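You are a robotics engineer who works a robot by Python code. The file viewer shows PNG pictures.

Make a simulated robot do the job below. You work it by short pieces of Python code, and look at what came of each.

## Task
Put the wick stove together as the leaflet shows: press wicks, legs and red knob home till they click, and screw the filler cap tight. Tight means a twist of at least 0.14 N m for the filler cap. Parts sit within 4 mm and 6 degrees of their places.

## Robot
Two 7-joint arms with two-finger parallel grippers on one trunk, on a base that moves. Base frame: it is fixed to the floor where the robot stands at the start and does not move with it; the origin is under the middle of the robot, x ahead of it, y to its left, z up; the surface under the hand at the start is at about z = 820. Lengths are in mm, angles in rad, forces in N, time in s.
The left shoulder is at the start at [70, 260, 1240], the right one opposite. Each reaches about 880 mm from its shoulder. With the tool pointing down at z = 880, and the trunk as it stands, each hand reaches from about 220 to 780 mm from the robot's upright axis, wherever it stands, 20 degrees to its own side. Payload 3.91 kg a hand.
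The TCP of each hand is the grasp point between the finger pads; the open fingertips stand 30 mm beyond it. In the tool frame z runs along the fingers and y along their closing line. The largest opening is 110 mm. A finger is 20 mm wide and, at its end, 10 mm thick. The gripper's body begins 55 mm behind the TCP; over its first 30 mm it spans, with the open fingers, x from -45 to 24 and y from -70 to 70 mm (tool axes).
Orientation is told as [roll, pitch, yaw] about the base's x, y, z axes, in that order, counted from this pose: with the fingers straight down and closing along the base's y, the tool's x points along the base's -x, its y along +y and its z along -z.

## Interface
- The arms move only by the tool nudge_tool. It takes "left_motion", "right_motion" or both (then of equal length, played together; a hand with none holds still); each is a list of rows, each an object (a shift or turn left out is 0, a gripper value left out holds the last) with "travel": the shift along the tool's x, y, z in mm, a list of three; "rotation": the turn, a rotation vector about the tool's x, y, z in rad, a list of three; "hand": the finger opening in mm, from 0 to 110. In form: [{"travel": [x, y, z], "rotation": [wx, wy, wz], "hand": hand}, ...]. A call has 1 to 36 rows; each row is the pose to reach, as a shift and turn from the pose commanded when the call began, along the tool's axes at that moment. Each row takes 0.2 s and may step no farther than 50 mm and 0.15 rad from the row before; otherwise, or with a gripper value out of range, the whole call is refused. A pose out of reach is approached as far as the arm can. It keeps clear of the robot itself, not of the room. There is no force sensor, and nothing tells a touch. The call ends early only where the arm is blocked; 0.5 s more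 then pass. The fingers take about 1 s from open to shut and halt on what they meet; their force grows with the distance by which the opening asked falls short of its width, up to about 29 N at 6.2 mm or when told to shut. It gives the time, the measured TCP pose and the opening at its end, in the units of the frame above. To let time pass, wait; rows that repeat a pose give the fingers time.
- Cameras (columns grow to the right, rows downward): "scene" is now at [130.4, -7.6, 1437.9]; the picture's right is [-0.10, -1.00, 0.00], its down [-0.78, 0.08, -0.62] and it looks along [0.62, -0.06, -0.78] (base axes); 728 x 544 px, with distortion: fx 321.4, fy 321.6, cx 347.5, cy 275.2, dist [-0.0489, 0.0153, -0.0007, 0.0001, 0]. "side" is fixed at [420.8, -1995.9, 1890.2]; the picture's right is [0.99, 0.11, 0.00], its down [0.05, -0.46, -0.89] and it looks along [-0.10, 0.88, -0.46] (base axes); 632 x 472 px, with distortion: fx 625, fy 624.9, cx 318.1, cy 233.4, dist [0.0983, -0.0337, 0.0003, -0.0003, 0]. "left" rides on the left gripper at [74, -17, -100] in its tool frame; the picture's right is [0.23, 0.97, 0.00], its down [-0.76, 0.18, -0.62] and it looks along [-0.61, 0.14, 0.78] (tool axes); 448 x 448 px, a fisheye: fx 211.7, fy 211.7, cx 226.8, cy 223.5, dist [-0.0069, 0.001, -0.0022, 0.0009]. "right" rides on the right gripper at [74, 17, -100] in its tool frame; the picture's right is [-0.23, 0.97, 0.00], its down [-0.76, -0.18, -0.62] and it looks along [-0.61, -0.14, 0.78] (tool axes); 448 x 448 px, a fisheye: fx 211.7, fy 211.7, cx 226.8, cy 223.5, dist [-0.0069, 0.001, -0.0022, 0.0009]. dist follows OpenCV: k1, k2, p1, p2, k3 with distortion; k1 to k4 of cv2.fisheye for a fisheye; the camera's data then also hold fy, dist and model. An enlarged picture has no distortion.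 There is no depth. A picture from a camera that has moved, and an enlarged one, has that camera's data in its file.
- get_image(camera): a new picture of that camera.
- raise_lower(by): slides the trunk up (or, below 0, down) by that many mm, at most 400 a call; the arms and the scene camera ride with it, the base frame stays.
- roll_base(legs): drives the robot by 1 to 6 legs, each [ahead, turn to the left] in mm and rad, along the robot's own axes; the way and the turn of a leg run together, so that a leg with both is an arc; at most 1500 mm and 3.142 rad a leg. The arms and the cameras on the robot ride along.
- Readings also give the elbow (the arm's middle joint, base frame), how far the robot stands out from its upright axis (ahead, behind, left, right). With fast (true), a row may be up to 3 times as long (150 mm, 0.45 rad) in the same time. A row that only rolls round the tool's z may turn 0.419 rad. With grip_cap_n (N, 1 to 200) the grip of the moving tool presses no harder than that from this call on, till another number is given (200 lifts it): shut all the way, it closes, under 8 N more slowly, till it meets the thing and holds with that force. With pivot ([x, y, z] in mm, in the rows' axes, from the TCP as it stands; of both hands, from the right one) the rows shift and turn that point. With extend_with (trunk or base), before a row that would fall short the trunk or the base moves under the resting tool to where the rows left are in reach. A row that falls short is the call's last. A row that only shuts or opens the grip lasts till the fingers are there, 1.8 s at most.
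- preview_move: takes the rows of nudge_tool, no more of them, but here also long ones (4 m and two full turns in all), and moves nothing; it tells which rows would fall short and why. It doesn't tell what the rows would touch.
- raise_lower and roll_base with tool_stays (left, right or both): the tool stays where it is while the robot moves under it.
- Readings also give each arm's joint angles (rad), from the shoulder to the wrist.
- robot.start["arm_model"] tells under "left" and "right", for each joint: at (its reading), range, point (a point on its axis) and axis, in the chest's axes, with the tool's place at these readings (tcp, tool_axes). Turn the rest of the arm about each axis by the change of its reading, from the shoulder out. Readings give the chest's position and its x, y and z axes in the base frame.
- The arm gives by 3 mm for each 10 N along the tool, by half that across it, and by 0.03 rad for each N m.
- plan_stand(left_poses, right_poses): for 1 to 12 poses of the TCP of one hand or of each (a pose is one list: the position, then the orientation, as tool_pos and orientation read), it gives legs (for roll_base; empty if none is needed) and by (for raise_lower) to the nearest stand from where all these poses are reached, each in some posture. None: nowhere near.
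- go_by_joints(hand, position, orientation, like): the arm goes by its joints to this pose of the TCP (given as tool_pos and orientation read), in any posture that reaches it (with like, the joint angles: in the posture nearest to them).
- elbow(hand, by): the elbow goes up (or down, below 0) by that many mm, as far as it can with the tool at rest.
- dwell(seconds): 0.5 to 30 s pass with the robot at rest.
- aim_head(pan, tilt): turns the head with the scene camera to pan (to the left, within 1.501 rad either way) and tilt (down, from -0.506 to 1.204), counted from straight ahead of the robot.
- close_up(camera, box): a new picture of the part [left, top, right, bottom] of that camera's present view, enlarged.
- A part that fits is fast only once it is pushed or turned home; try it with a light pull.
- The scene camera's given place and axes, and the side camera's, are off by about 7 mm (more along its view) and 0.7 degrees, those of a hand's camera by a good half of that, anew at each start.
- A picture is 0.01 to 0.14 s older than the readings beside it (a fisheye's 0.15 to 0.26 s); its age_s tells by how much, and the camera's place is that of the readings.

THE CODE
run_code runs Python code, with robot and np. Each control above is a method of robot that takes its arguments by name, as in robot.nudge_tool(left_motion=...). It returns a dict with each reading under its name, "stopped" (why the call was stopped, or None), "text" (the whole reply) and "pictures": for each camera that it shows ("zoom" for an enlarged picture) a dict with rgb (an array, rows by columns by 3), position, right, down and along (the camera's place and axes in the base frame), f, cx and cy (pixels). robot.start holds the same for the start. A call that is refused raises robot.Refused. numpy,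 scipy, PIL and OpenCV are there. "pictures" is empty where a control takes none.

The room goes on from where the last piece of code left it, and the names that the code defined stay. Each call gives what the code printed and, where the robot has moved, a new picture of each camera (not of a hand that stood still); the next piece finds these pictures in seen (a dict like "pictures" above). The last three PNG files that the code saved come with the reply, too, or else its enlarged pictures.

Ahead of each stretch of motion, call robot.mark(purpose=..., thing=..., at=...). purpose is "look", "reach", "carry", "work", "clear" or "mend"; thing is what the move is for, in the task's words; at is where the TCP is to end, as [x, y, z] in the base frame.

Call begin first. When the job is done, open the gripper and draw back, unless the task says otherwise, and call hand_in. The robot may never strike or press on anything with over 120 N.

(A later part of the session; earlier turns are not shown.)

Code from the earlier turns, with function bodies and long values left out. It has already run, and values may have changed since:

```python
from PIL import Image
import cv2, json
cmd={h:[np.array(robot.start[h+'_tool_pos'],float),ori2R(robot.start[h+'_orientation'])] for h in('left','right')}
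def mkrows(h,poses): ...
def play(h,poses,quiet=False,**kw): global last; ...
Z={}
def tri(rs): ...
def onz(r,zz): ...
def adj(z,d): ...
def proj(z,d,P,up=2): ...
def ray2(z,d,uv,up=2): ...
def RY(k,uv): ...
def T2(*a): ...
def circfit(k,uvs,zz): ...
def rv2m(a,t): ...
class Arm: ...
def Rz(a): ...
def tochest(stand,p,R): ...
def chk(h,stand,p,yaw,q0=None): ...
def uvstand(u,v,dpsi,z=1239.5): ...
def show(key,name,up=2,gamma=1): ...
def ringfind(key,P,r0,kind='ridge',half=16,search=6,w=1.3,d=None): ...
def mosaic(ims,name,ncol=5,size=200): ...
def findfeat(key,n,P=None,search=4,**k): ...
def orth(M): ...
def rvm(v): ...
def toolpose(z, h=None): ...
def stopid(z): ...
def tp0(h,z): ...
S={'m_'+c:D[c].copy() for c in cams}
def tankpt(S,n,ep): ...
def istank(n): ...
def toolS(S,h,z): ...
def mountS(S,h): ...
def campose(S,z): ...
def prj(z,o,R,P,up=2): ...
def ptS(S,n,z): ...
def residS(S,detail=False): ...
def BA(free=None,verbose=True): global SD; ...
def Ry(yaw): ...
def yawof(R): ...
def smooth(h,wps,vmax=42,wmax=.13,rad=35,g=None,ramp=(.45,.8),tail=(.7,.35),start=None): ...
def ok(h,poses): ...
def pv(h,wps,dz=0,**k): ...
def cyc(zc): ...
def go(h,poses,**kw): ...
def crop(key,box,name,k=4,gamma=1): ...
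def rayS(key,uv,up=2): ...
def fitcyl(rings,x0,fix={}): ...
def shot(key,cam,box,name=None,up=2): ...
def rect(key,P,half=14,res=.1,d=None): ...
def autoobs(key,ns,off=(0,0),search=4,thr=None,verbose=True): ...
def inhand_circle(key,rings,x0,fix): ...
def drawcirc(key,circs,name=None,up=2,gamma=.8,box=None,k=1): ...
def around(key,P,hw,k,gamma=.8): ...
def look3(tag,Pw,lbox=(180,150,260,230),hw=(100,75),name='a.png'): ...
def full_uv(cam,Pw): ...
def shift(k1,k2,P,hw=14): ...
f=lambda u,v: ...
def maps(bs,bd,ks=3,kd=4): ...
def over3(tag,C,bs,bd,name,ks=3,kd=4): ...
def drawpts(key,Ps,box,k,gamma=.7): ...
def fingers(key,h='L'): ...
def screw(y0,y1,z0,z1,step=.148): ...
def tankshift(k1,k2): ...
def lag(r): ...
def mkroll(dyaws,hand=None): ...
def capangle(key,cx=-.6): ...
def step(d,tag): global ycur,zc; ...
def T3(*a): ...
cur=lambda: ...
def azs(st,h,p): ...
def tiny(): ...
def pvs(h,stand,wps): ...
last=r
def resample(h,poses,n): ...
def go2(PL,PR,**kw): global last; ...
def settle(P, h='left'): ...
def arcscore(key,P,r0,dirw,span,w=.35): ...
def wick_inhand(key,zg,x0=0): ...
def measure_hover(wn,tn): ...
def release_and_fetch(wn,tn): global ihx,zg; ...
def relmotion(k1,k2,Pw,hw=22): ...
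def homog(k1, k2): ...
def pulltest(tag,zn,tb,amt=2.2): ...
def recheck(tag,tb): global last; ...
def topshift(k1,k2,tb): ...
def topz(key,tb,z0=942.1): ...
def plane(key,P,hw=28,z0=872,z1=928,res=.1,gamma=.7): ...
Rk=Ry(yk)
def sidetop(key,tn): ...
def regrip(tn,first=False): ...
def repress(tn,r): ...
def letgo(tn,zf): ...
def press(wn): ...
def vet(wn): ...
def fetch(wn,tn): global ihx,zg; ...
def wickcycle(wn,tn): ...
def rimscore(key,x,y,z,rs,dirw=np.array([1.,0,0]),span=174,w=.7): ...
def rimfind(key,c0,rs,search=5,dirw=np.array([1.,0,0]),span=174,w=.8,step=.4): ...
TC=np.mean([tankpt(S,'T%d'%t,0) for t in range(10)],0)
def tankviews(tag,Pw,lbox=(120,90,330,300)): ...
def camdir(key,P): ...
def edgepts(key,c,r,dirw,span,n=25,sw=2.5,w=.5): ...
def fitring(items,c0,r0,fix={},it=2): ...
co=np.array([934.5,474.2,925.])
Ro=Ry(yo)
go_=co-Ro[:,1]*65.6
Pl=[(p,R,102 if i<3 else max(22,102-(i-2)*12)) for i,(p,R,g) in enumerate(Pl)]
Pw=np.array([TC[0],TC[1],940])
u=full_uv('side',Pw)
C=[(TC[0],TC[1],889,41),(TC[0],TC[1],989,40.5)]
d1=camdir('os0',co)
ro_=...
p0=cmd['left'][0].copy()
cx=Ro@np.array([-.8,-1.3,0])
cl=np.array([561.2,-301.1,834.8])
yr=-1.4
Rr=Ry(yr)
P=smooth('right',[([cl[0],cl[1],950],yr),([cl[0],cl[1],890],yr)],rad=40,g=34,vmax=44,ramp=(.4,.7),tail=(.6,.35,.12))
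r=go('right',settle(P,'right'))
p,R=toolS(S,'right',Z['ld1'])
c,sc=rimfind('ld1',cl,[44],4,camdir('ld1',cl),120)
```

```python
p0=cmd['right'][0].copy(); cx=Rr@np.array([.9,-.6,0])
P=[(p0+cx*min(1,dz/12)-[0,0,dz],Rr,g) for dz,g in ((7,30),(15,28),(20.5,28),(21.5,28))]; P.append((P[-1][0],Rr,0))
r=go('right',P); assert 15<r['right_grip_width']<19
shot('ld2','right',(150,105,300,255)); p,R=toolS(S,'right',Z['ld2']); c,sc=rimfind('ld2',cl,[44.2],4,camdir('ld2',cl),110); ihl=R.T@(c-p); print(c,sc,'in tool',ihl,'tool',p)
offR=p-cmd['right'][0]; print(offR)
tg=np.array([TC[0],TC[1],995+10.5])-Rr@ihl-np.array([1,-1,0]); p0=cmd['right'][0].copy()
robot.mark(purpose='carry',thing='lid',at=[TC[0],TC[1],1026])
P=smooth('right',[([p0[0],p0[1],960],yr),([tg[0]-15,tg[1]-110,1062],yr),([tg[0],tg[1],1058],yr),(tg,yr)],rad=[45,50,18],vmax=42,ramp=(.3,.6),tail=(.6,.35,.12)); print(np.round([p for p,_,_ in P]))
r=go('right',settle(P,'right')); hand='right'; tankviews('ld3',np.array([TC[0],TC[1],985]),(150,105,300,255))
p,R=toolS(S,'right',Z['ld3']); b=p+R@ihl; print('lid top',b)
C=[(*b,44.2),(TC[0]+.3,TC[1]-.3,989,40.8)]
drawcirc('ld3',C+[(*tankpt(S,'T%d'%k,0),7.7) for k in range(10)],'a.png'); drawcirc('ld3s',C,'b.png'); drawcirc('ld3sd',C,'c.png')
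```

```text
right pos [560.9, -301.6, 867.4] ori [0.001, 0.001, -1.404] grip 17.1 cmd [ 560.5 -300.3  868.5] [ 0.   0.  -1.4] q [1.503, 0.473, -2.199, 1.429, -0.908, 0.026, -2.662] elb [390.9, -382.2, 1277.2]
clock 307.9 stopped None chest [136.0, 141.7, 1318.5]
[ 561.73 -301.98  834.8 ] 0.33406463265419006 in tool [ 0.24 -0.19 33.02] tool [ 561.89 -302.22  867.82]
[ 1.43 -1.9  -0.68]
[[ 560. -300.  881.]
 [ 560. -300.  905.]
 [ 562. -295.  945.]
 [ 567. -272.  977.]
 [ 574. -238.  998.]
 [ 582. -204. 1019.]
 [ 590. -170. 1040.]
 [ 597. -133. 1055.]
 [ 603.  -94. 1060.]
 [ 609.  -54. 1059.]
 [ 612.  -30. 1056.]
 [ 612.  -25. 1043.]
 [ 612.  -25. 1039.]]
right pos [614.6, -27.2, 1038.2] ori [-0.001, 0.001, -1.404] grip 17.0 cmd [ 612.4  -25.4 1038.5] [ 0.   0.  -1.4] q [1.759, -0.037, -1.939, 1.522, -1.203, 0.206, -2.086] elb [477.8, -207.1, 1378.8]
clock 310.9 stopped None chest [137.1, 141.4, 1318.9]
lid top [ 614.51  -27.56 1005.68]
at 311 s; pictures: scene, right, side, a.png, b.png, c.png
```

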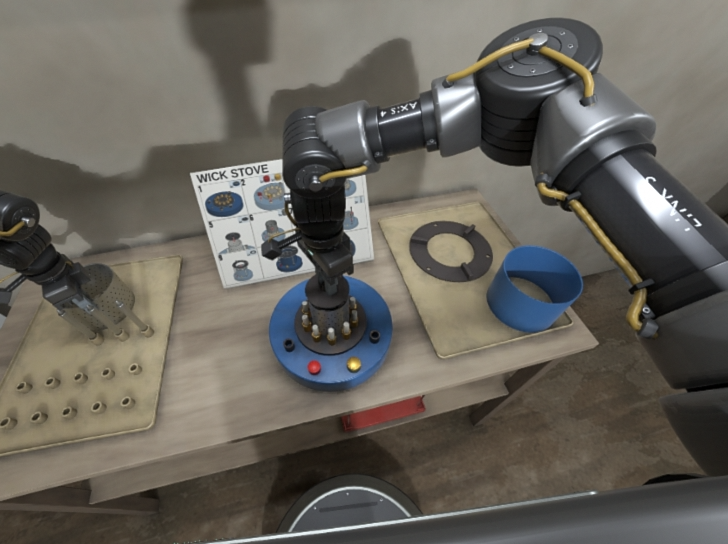

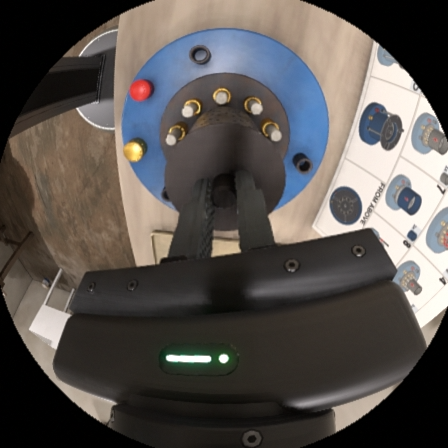

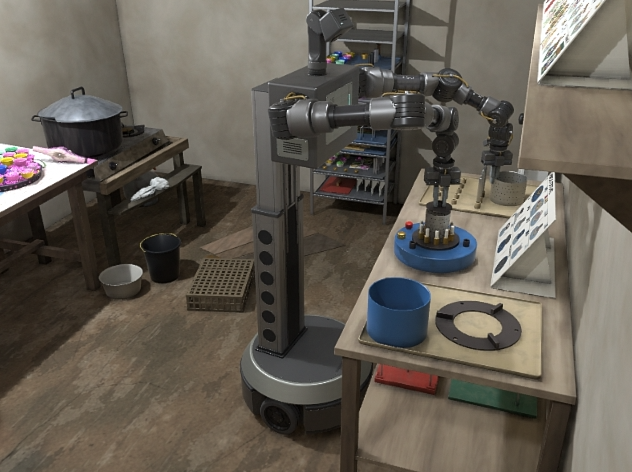

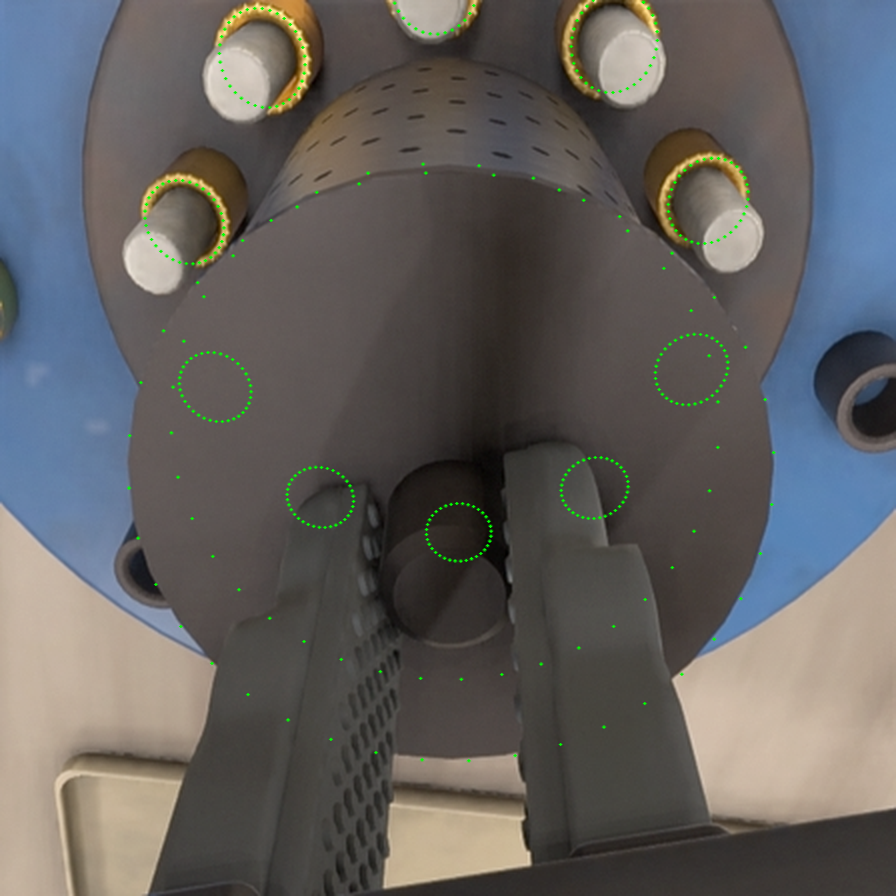

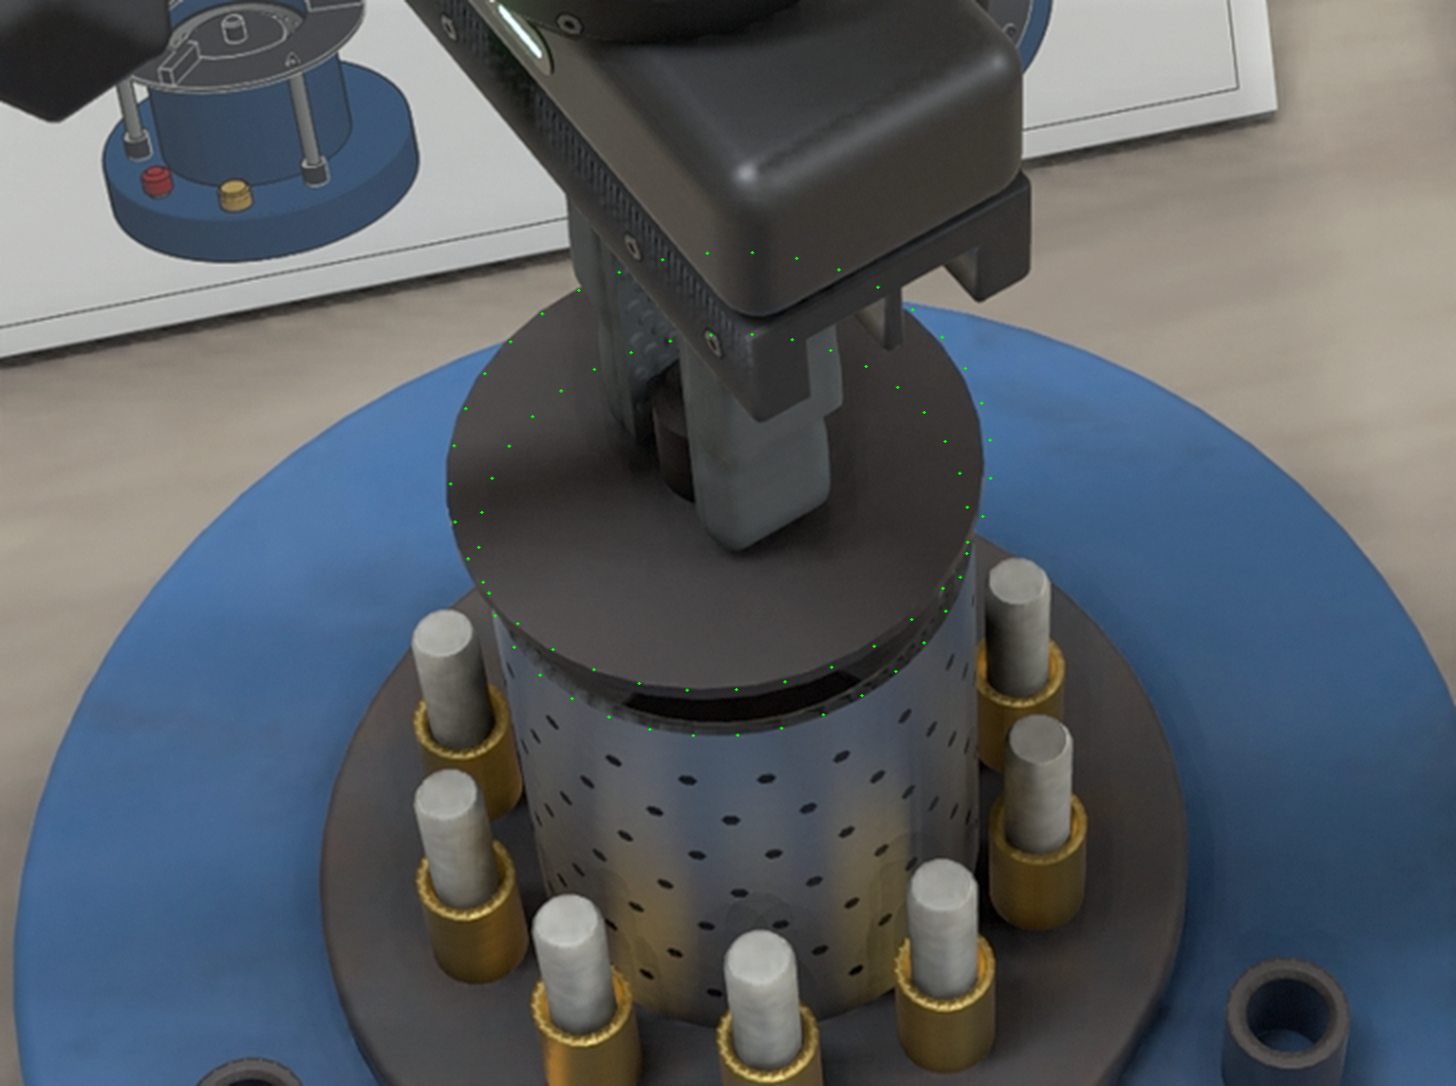

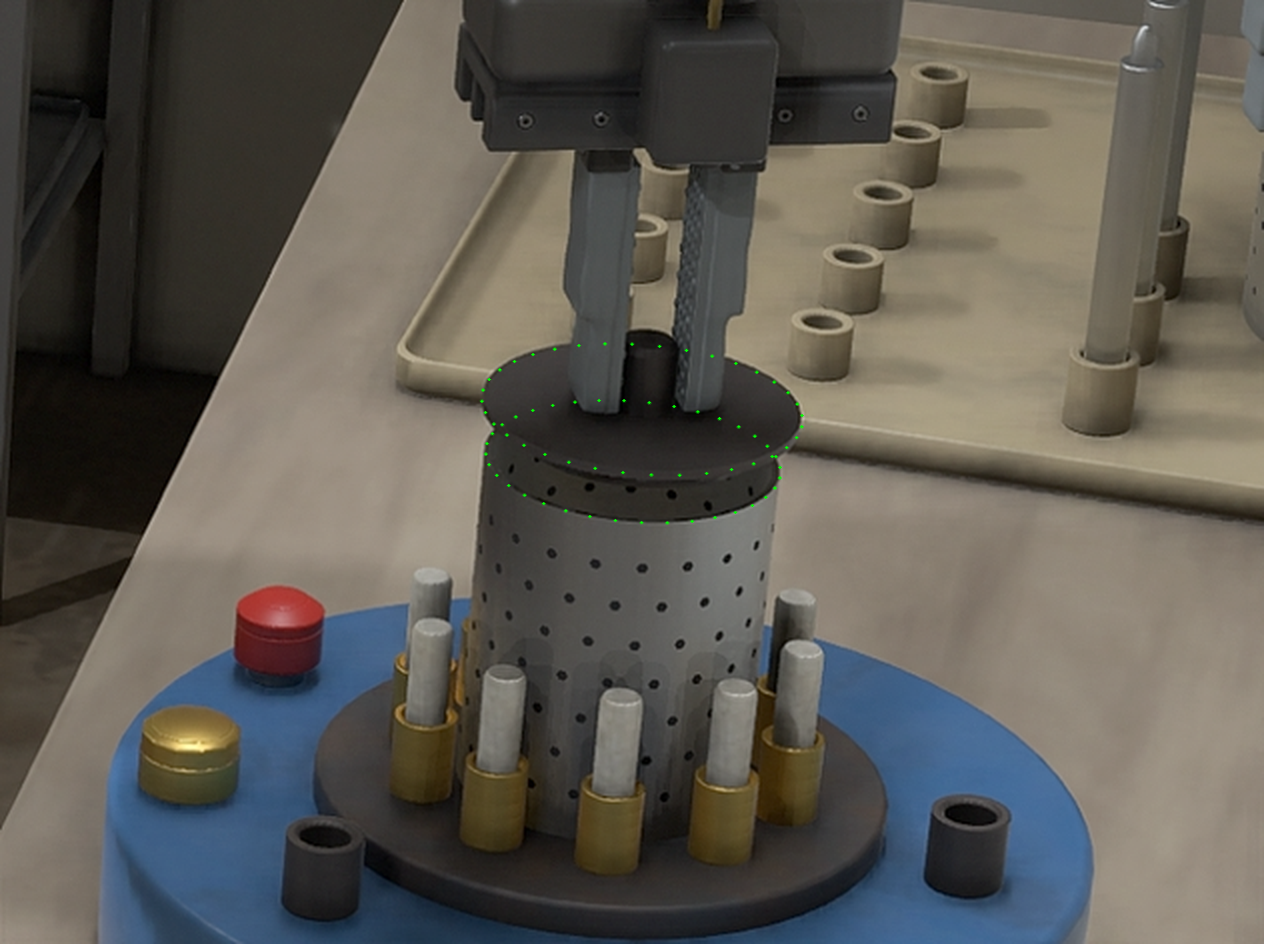

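```python
p0=cmd['right'][0].copy(); cx=np.array([-.6,.4,0])
P=[(p0+cx*min(1,dz/4)-[0,0,dz],Rr,None) for dz in (3.5,7.5,11.5,14.6,15.3)]
r=go('right',P); tankviews('ld4',np.array([TC[0],TC[1],985]),(150,105,300,255))
p,R=toolS(S,'right',Z['ld4']); b=p+R@ihl; print('lid top',b)
C=[(TC[0]+.3,TC[1]-.3,992,44.2)]
Image.fromarray(np.hstack([drawcirc('ld4s',C,box=(400,250,1050,850)),drawcirc('ld4sd',C,box=(430,300,860,600),k=2)])).save('a.png')
```

```text
right pos [614.4, -25.5, 1024.4] ori [0.001, -0.001, -1.404] grip 17.0 cmd [ 611.8  -25.  1023.2] [ 0.   0.  -1.4] q [1.735, -0.042, -1.953, 1.51, -1.19, 0.185, -2.089] elb [482.9, -211.1, 1370.4]
clock 311.9 stopped None chest [136.8, 141.5, 1318.9]
lid top [615.31 -26.39 992.12]
at 312 s; pictures: scene, right, side, a.png
```

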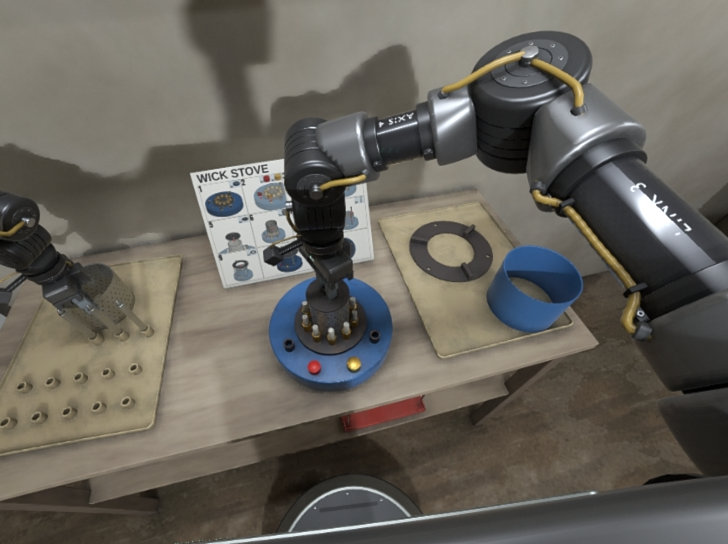

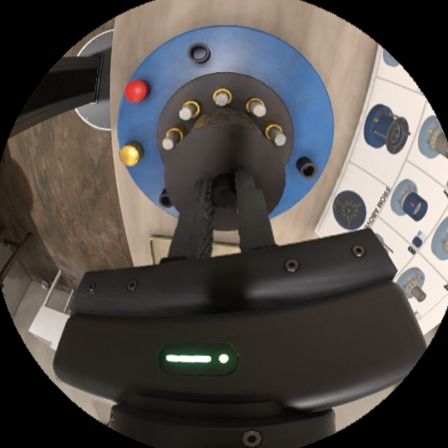

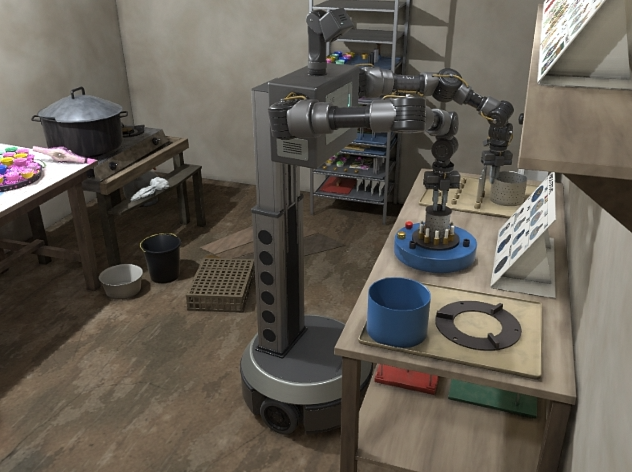

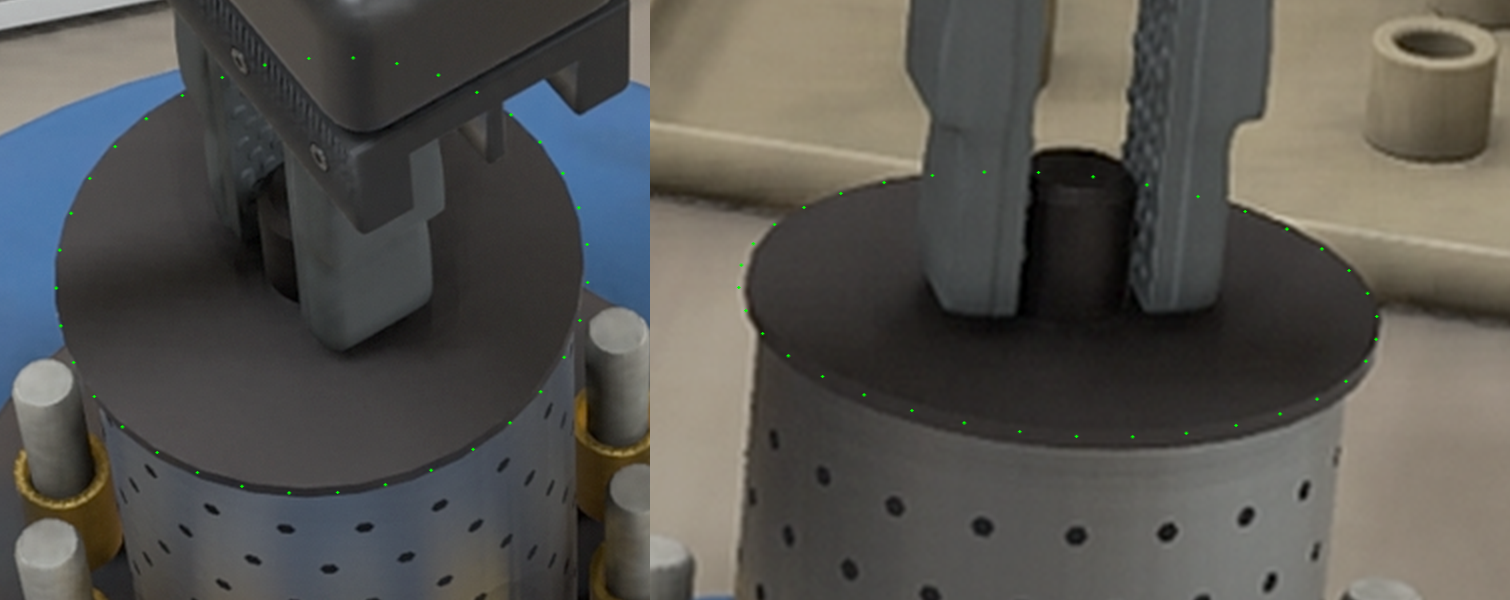

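```python
cs=np.array([482.4,-499.8,949.])
for y1,y2 in((-1.4,-1.4),(-1.6,-1.6),(-1.75,-1.75),(-1.9,-1.9),(-1.9,-1.6)):
    g1=cs-Ry(y1)[:,1]*83.7; pl=TC-Ry(y2)[:,1]*83.7; p0=cmd['right'][0]
    W=[(np.r_[p0[:2],1060],Rr,None),(np.r_[g1[:2],1010],Ry(y1),None),(np.r_[g1[:2],949],Ry(y1),None),(np.r_[g1[:2],1050],Ry(y1),None),(np.r_[(g1[:2]+pl[:2])/2,1155],Ry(y2),None),(np.r_[pl[:2],1155],Ry(y2),None),(np.r_[pl[:2],1004],Ry(y2),None)]
    print(y1,y2,g1,pl,robot.preview_move(right_motion=mkrows('right',W))['text'][:500])
print(last['text'])
tiny()
```

```text
-1.4 -1.4 [ 399.92 -514.03  949.  ] [530.74 -40.44 913.28] right hand would fall short: row 2, 3, 4 (row 2: joint 3, 7 at its end (1 is at the shoulder); short by 21.0 mm and 0.0 rad; another posture of the arm reaches the last pose; with extend_with the robot looks for a place from which the rows are in reach)
-1.6 -1.6 [ 398.74 -497.36  949.  ] [529.56 -23.77 913.28] every row is in reach
-1.75 -1.75 [ 400.04 -484.88  949.  ] [530.86 -11.3  913.28] every row is in reach
-1.9 -1.9 [ 403.19 -472.74  949.  ] [534.02   0.84 913.28] every row is in reach
-1.9 -1.6 [ 403.19 -472.74  949.  ] [529.56 -23.77 913.28] every row is in reach
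clock: 311.9
left_tool_pos: [867.8, 463.3, 931.4]
left_orientation: [0.001, 0.0, -1.4]
left_grip_width: 2.8
left_joint angles: [1.522, 0.74, -2.143, 0.846, -1.072, 0.358, 0.719]
left_elbow: [644.3, 489.1, 1288.9]
right_tool_pos: [614.4, -25.5, 1024.4]
right_orientation: [0.001, -0.001, -1.404]
right_grip_width: 17.0
right_joint angles: [1.735, -0.042, -1.953, 1.51, -1.19, 0.185, -2.089]
right_elbow: [482.9, -211.1, 1370.4]
right joints allow a turn about the tool's z of: [5.061, -1.222]
trunk travel left (down, up): [-827.0, 113.0]
robot x, y, heading: [138.2, 143.1, -0.335]
stands out: [645.0, 284.0, 628.0, 323.0]
chest position: [136.8, 141.5, 1318.9]
chest axes: [[0.9434, -0.3318, -0.0001], [0.3318, 0.9434, -0.0001], [0.0001, 0.0001, 1.0]]
head pan, tilt: [-0.098, 0.902]
at 312 s; pictures: scene, side, t.png
```

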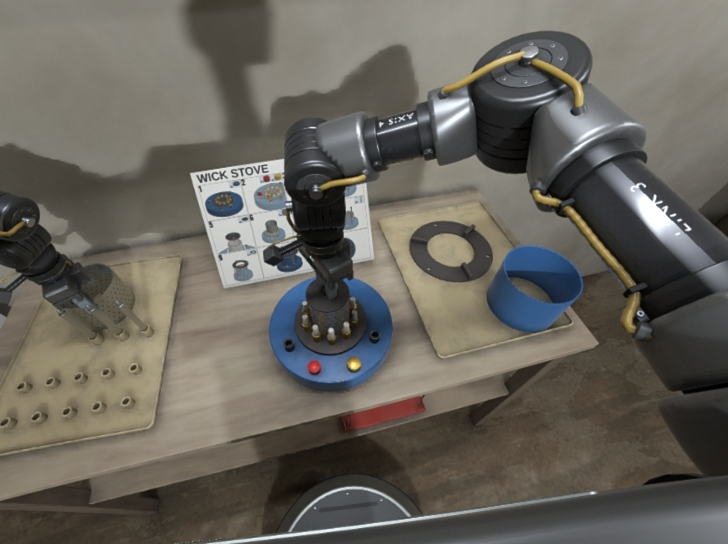

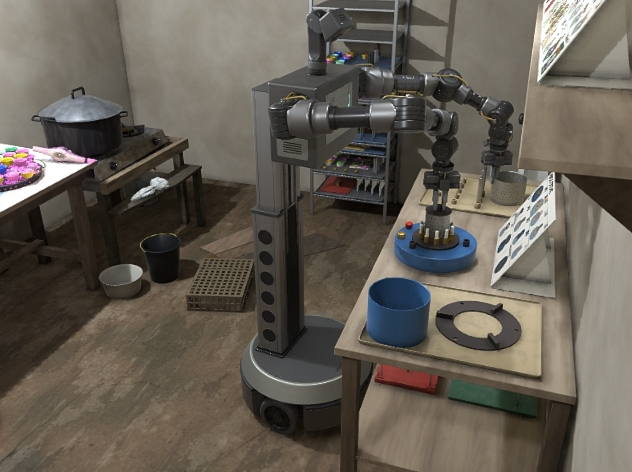

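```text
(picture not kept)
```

```python
ys=-1.8; Rs_=Ry(ys); g1=cs-Rs_[:,1]*83.7; p0=cmd['right'][0].copy()
robot.mark(purpose='clear',thing='lid',at=[p0[0],p0[1],1062])
play('right',[(p0+[0,0,.8],Rr,None),(p0+[0,0,.8],Rr,30)],quiet=True)
robot.mark(purpose='reach',thing='shield',at=[g1[0],g1[1],949])
tg=np.r_[g1[:2],987]-[1,-1.5,-.5]
P=smooth('right',[([p0[0],p0[1],1068],yr),([tg[0],tg[1],1035],ys),(tg,ys)],rad=[18,30],vmax=46,ramp=(.4,.7),tail=(.6,.35,.12))
P=[(p,R,30 if i<3 else 22) for i,(p,R,g) in enumerate(P)]; print(np.round([p for p,_,_ in P]))
r=go('right',settle(P,'right'))
shot('sh0','right',(195,60,405,270)); u=full_uv('side',cs-[0,0,30]); shot('sh0sd','side',[u[0]-52,u[1]-39,u[0]+53,u[1]+39]); u=full_uv('scene',cs); shot('sh0s','scene',[u[0]-60,u[1]-45,u[0]+61,u[1]+45])
C=[(*cs,85.5),(*cs,82.5)]
drawcirc('sh0',C,'a.png'); drawcirc('sh0sd',C,'b.png')
Pw=np.array([TC[0],TC[1],940]); u=full_uv('scene',Pw); shot('ld5s','scene',[u[0]-60,u[1]-45,u[0]+61,u[1]+45]); u=full_uv('side',Pw); shot('ld5sd','side',[u[0]-52,u[1]-39,u[0]+53,u[1]+39])
C=[(TC[0],TC[1],992,44.2)]
Image.fromarray(np.hstack([drawcirc('ld5s',C,box=(300,100,1200,1000)),drawcirc('ld5sd',C,box=(200,20,1100,920))])).save('c.png')
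```

```text
[[ 612.  -25. 1042.]
 [ 607.  -35. 1067.]
 [ 588.  -75. 1064.]
 [ 570. -115. 1061.]
 [ 551. -154. 1059.]
 [ 533. -194. 1056.]
 [ 515. -234. 1053.]
 [ 496. -273. 1050.]
 [ 478. -313. 1047.]
 [ 459. -353. 1044.]
 [ 441. -392. 1041.]
 [ 422. -432. 1038.]
 [ 404. -471. 1031.]
 [ 400. -479. 1008.]
 [ 400. -479.  993.]
 [ 400. -479.  988.]]
right pos [400.7, -480.2, 986.9] ori [0.001, 0.002, -1.801] grip 22.1 cmd [ 399.9 -479.3  987.5] [ 0.   0.  -1.8] q [1.827, 1.112, -2.204, 1.742, -1.155, 0.045, -2.648] elb [185.7, -498.2, 1349.2]
clock 316.3 stopped None chest [136.4, 141.6, 1316.0]
at 316 s; pictures: scene, right, side, a.png, b.png, c.png
```

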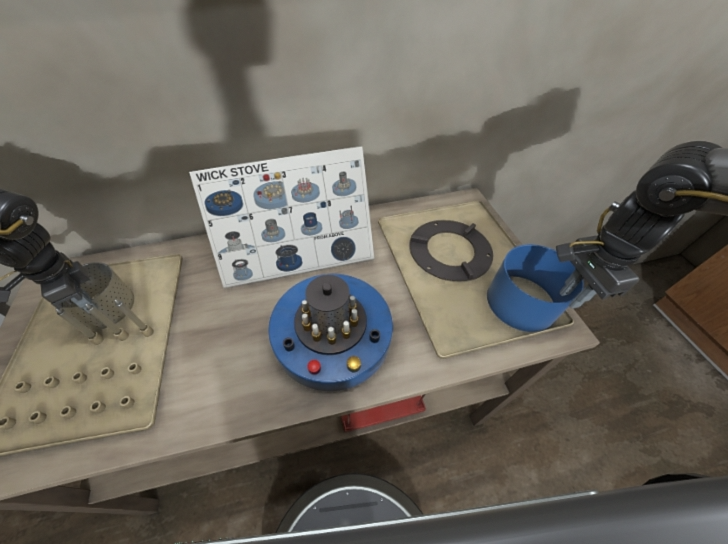

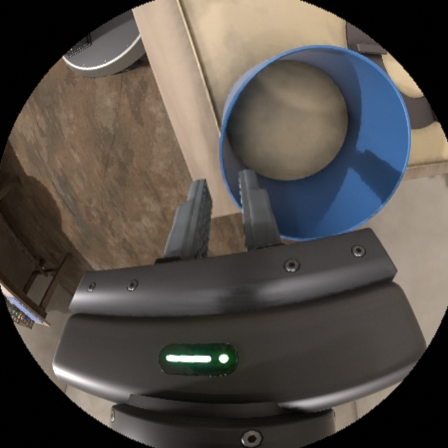

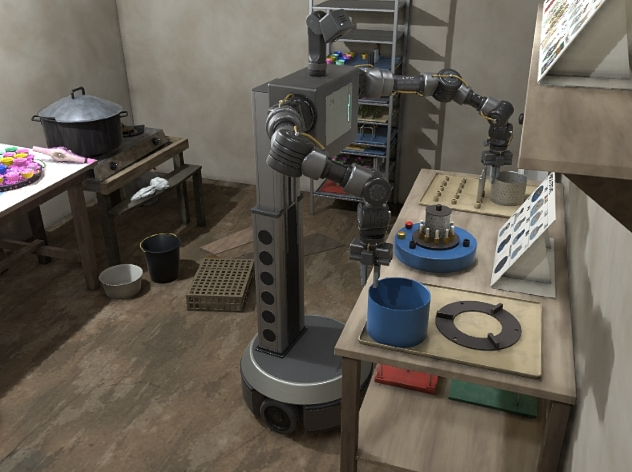

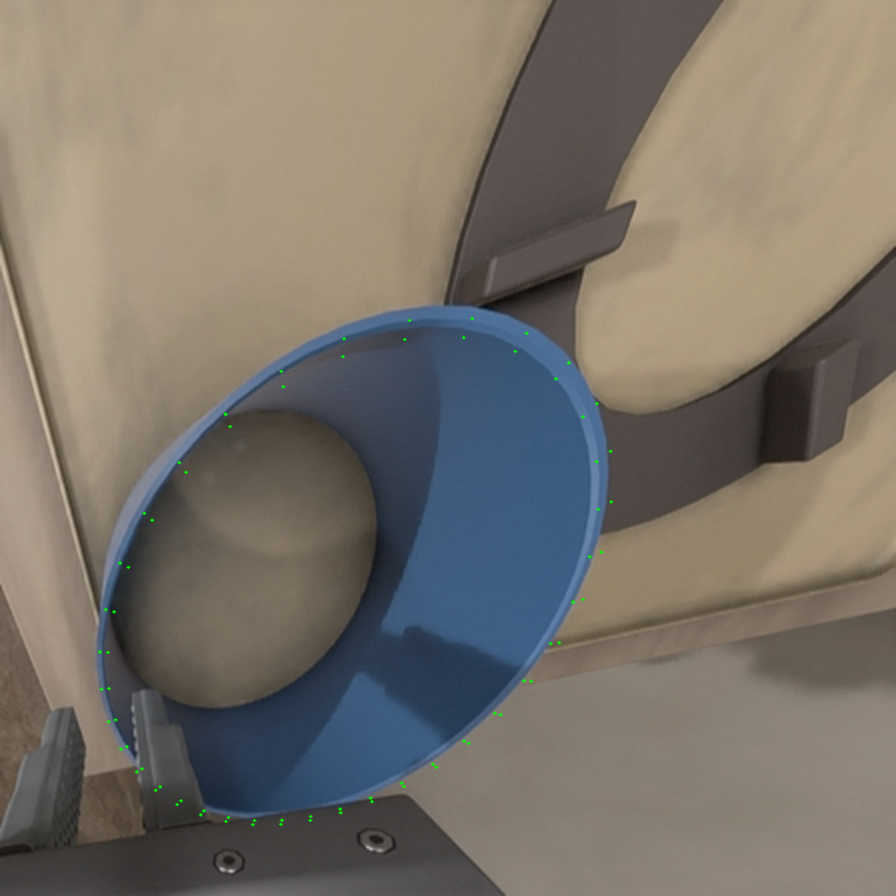

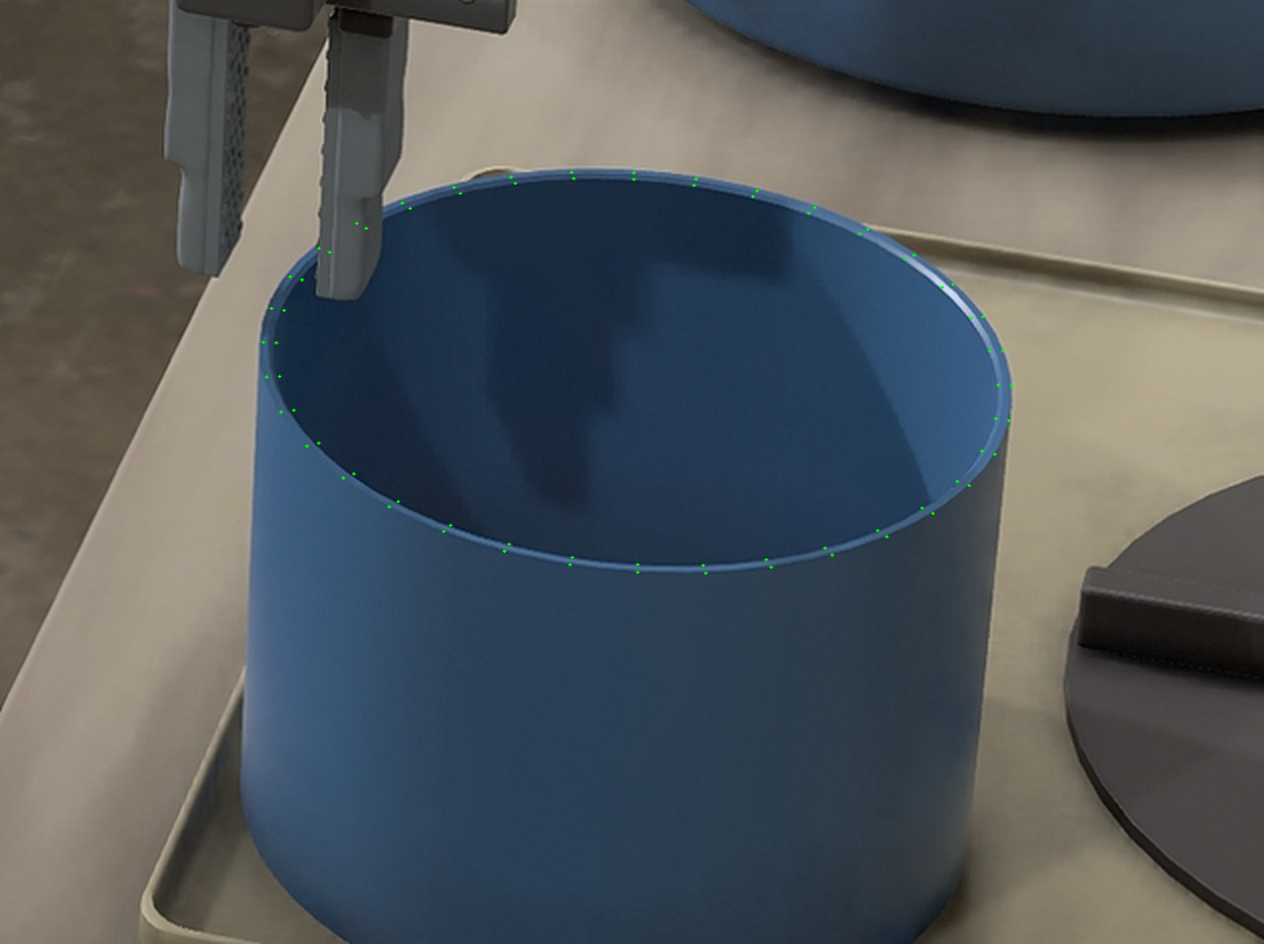

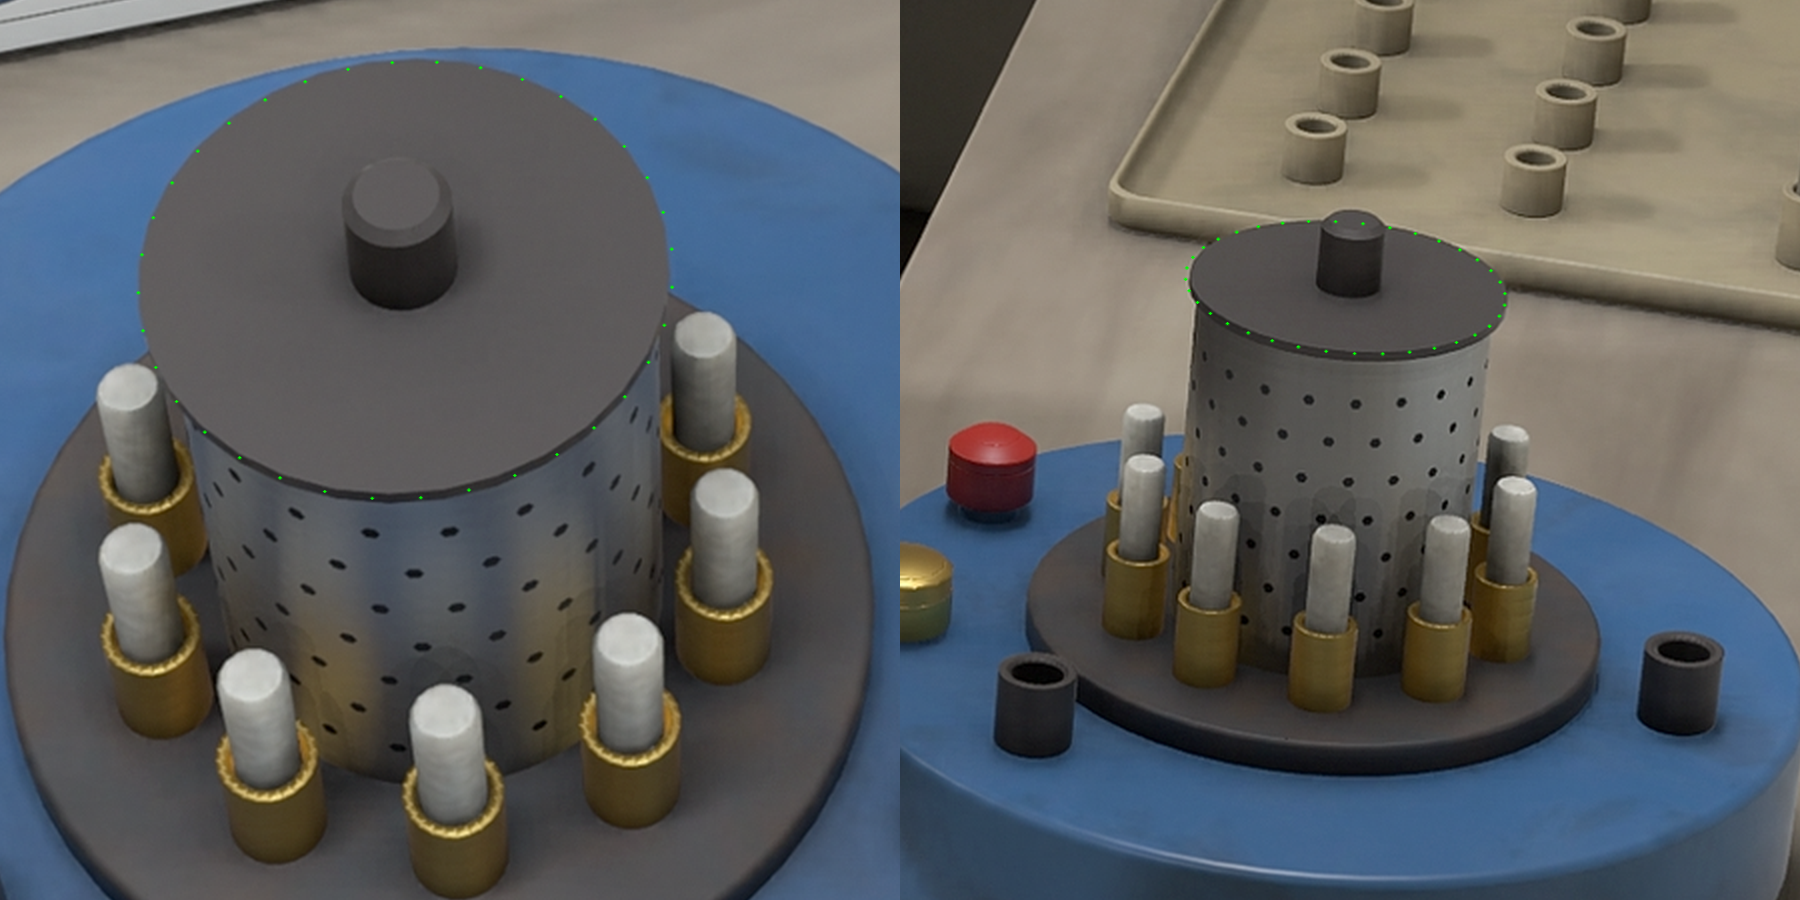

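```python
shot('os1','left',(205,115,395,305)); p,R=toolS(S,'left',Z['os1']); c1,sc=rimfind('os1',np.array([932.8,473.3,924.6]),[67.5,64.5],3,camdir('os1',co),110); iho=R.T@(c1-p); print(c1,sc,'in tool',iho)
p0=cmd['left'][0].copy(); pl=TC-Ro[:,1]*65.6
robot.mark(purpose='carry',thing='outer sleeve',at=[pl[0],pl[1],996])
r=go('left',settle([(p0+[0,0,dz],Ro,None) for dz in (4,12,21,25)]))
shot('os2','left',(205,115,395,305)); u=full_uv('side',co-[20,0,10]); shot('os2sd','side',[u[0]-52,u[1]-39,u[0]+53,u[1]+39])
p,R=toolS(S,'left',Z['os2'])
def drawcyl(key,cyls,up=2,gamma=.8,box=None,k=1,name=None):
    z=Z[key]; a=(255*(np.asarray(z['rgb'])/255.)**gamma).astype(np.uint8); U=up*k
    im=np.array(Image.fromarray(a).resize((a.shape[1]*U,a.shape[0]*U),Image.LANCZOS)); th=np.linspace(0,2*np.pi,73)[:-1]
    for c,n,r_ in cyls:
        n=np.array(n,float)/np.linalg.norm(n); e1=np.cross([0,1,0],n); e1/=np.linalg.norm(e1); e2=np.cross(n,e1)
        uv=prj(z,*campose(S,z),c+r_*(np.cos(th)[:,None]*e1+np.sin(th)[:,None]*e2),U)
        for u in uv: cv2.circle(im,tuple(np.round(u*16).astype(int).tolist()),16,(0,255,0),-1,cv2.LINE_AA,4)
    if box is not None: im=im[box[1]*k:box[3]*k,box[0]*k:box[2]*k]
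    if name: Image.fromarray(im).save(name)
    return im
t=p+R@iho; n=-R[:,2]; CY=[(t,n,67.5),(t,n,64.5),(t-100.3*n,n,67.5)]
drawcyl('os2',CY,name='a.png'); drawcyl('os2sd',CY,name='b.png'); drawcirc('os1',[(*c1,67.5),(*c1,64.5),(c1[0],c1[1],824.3,67.5)],'c.png')
```

```text
[933.21 474.54 924.6 ] 0.26725202798843384 in tool [ 0.14 65.58  7.77]
left pos [868.2, 462.8, 957.1] ori [0.002, 0.003, -1.399] grip 2.8 cmd [868.7 462.  956.5] [ 0.   0.  -1.4] q [1.587, 0.77, -2.131, 0.911, -1.127, 0.332, 0.724] elb [641.9, 496.1, 1308.0]
clock 317.5 stopped None chest [136.8, 141.7, 1316.0]
at 318 s; pictures: scene, left, side, a.png, b.png, c.png
```

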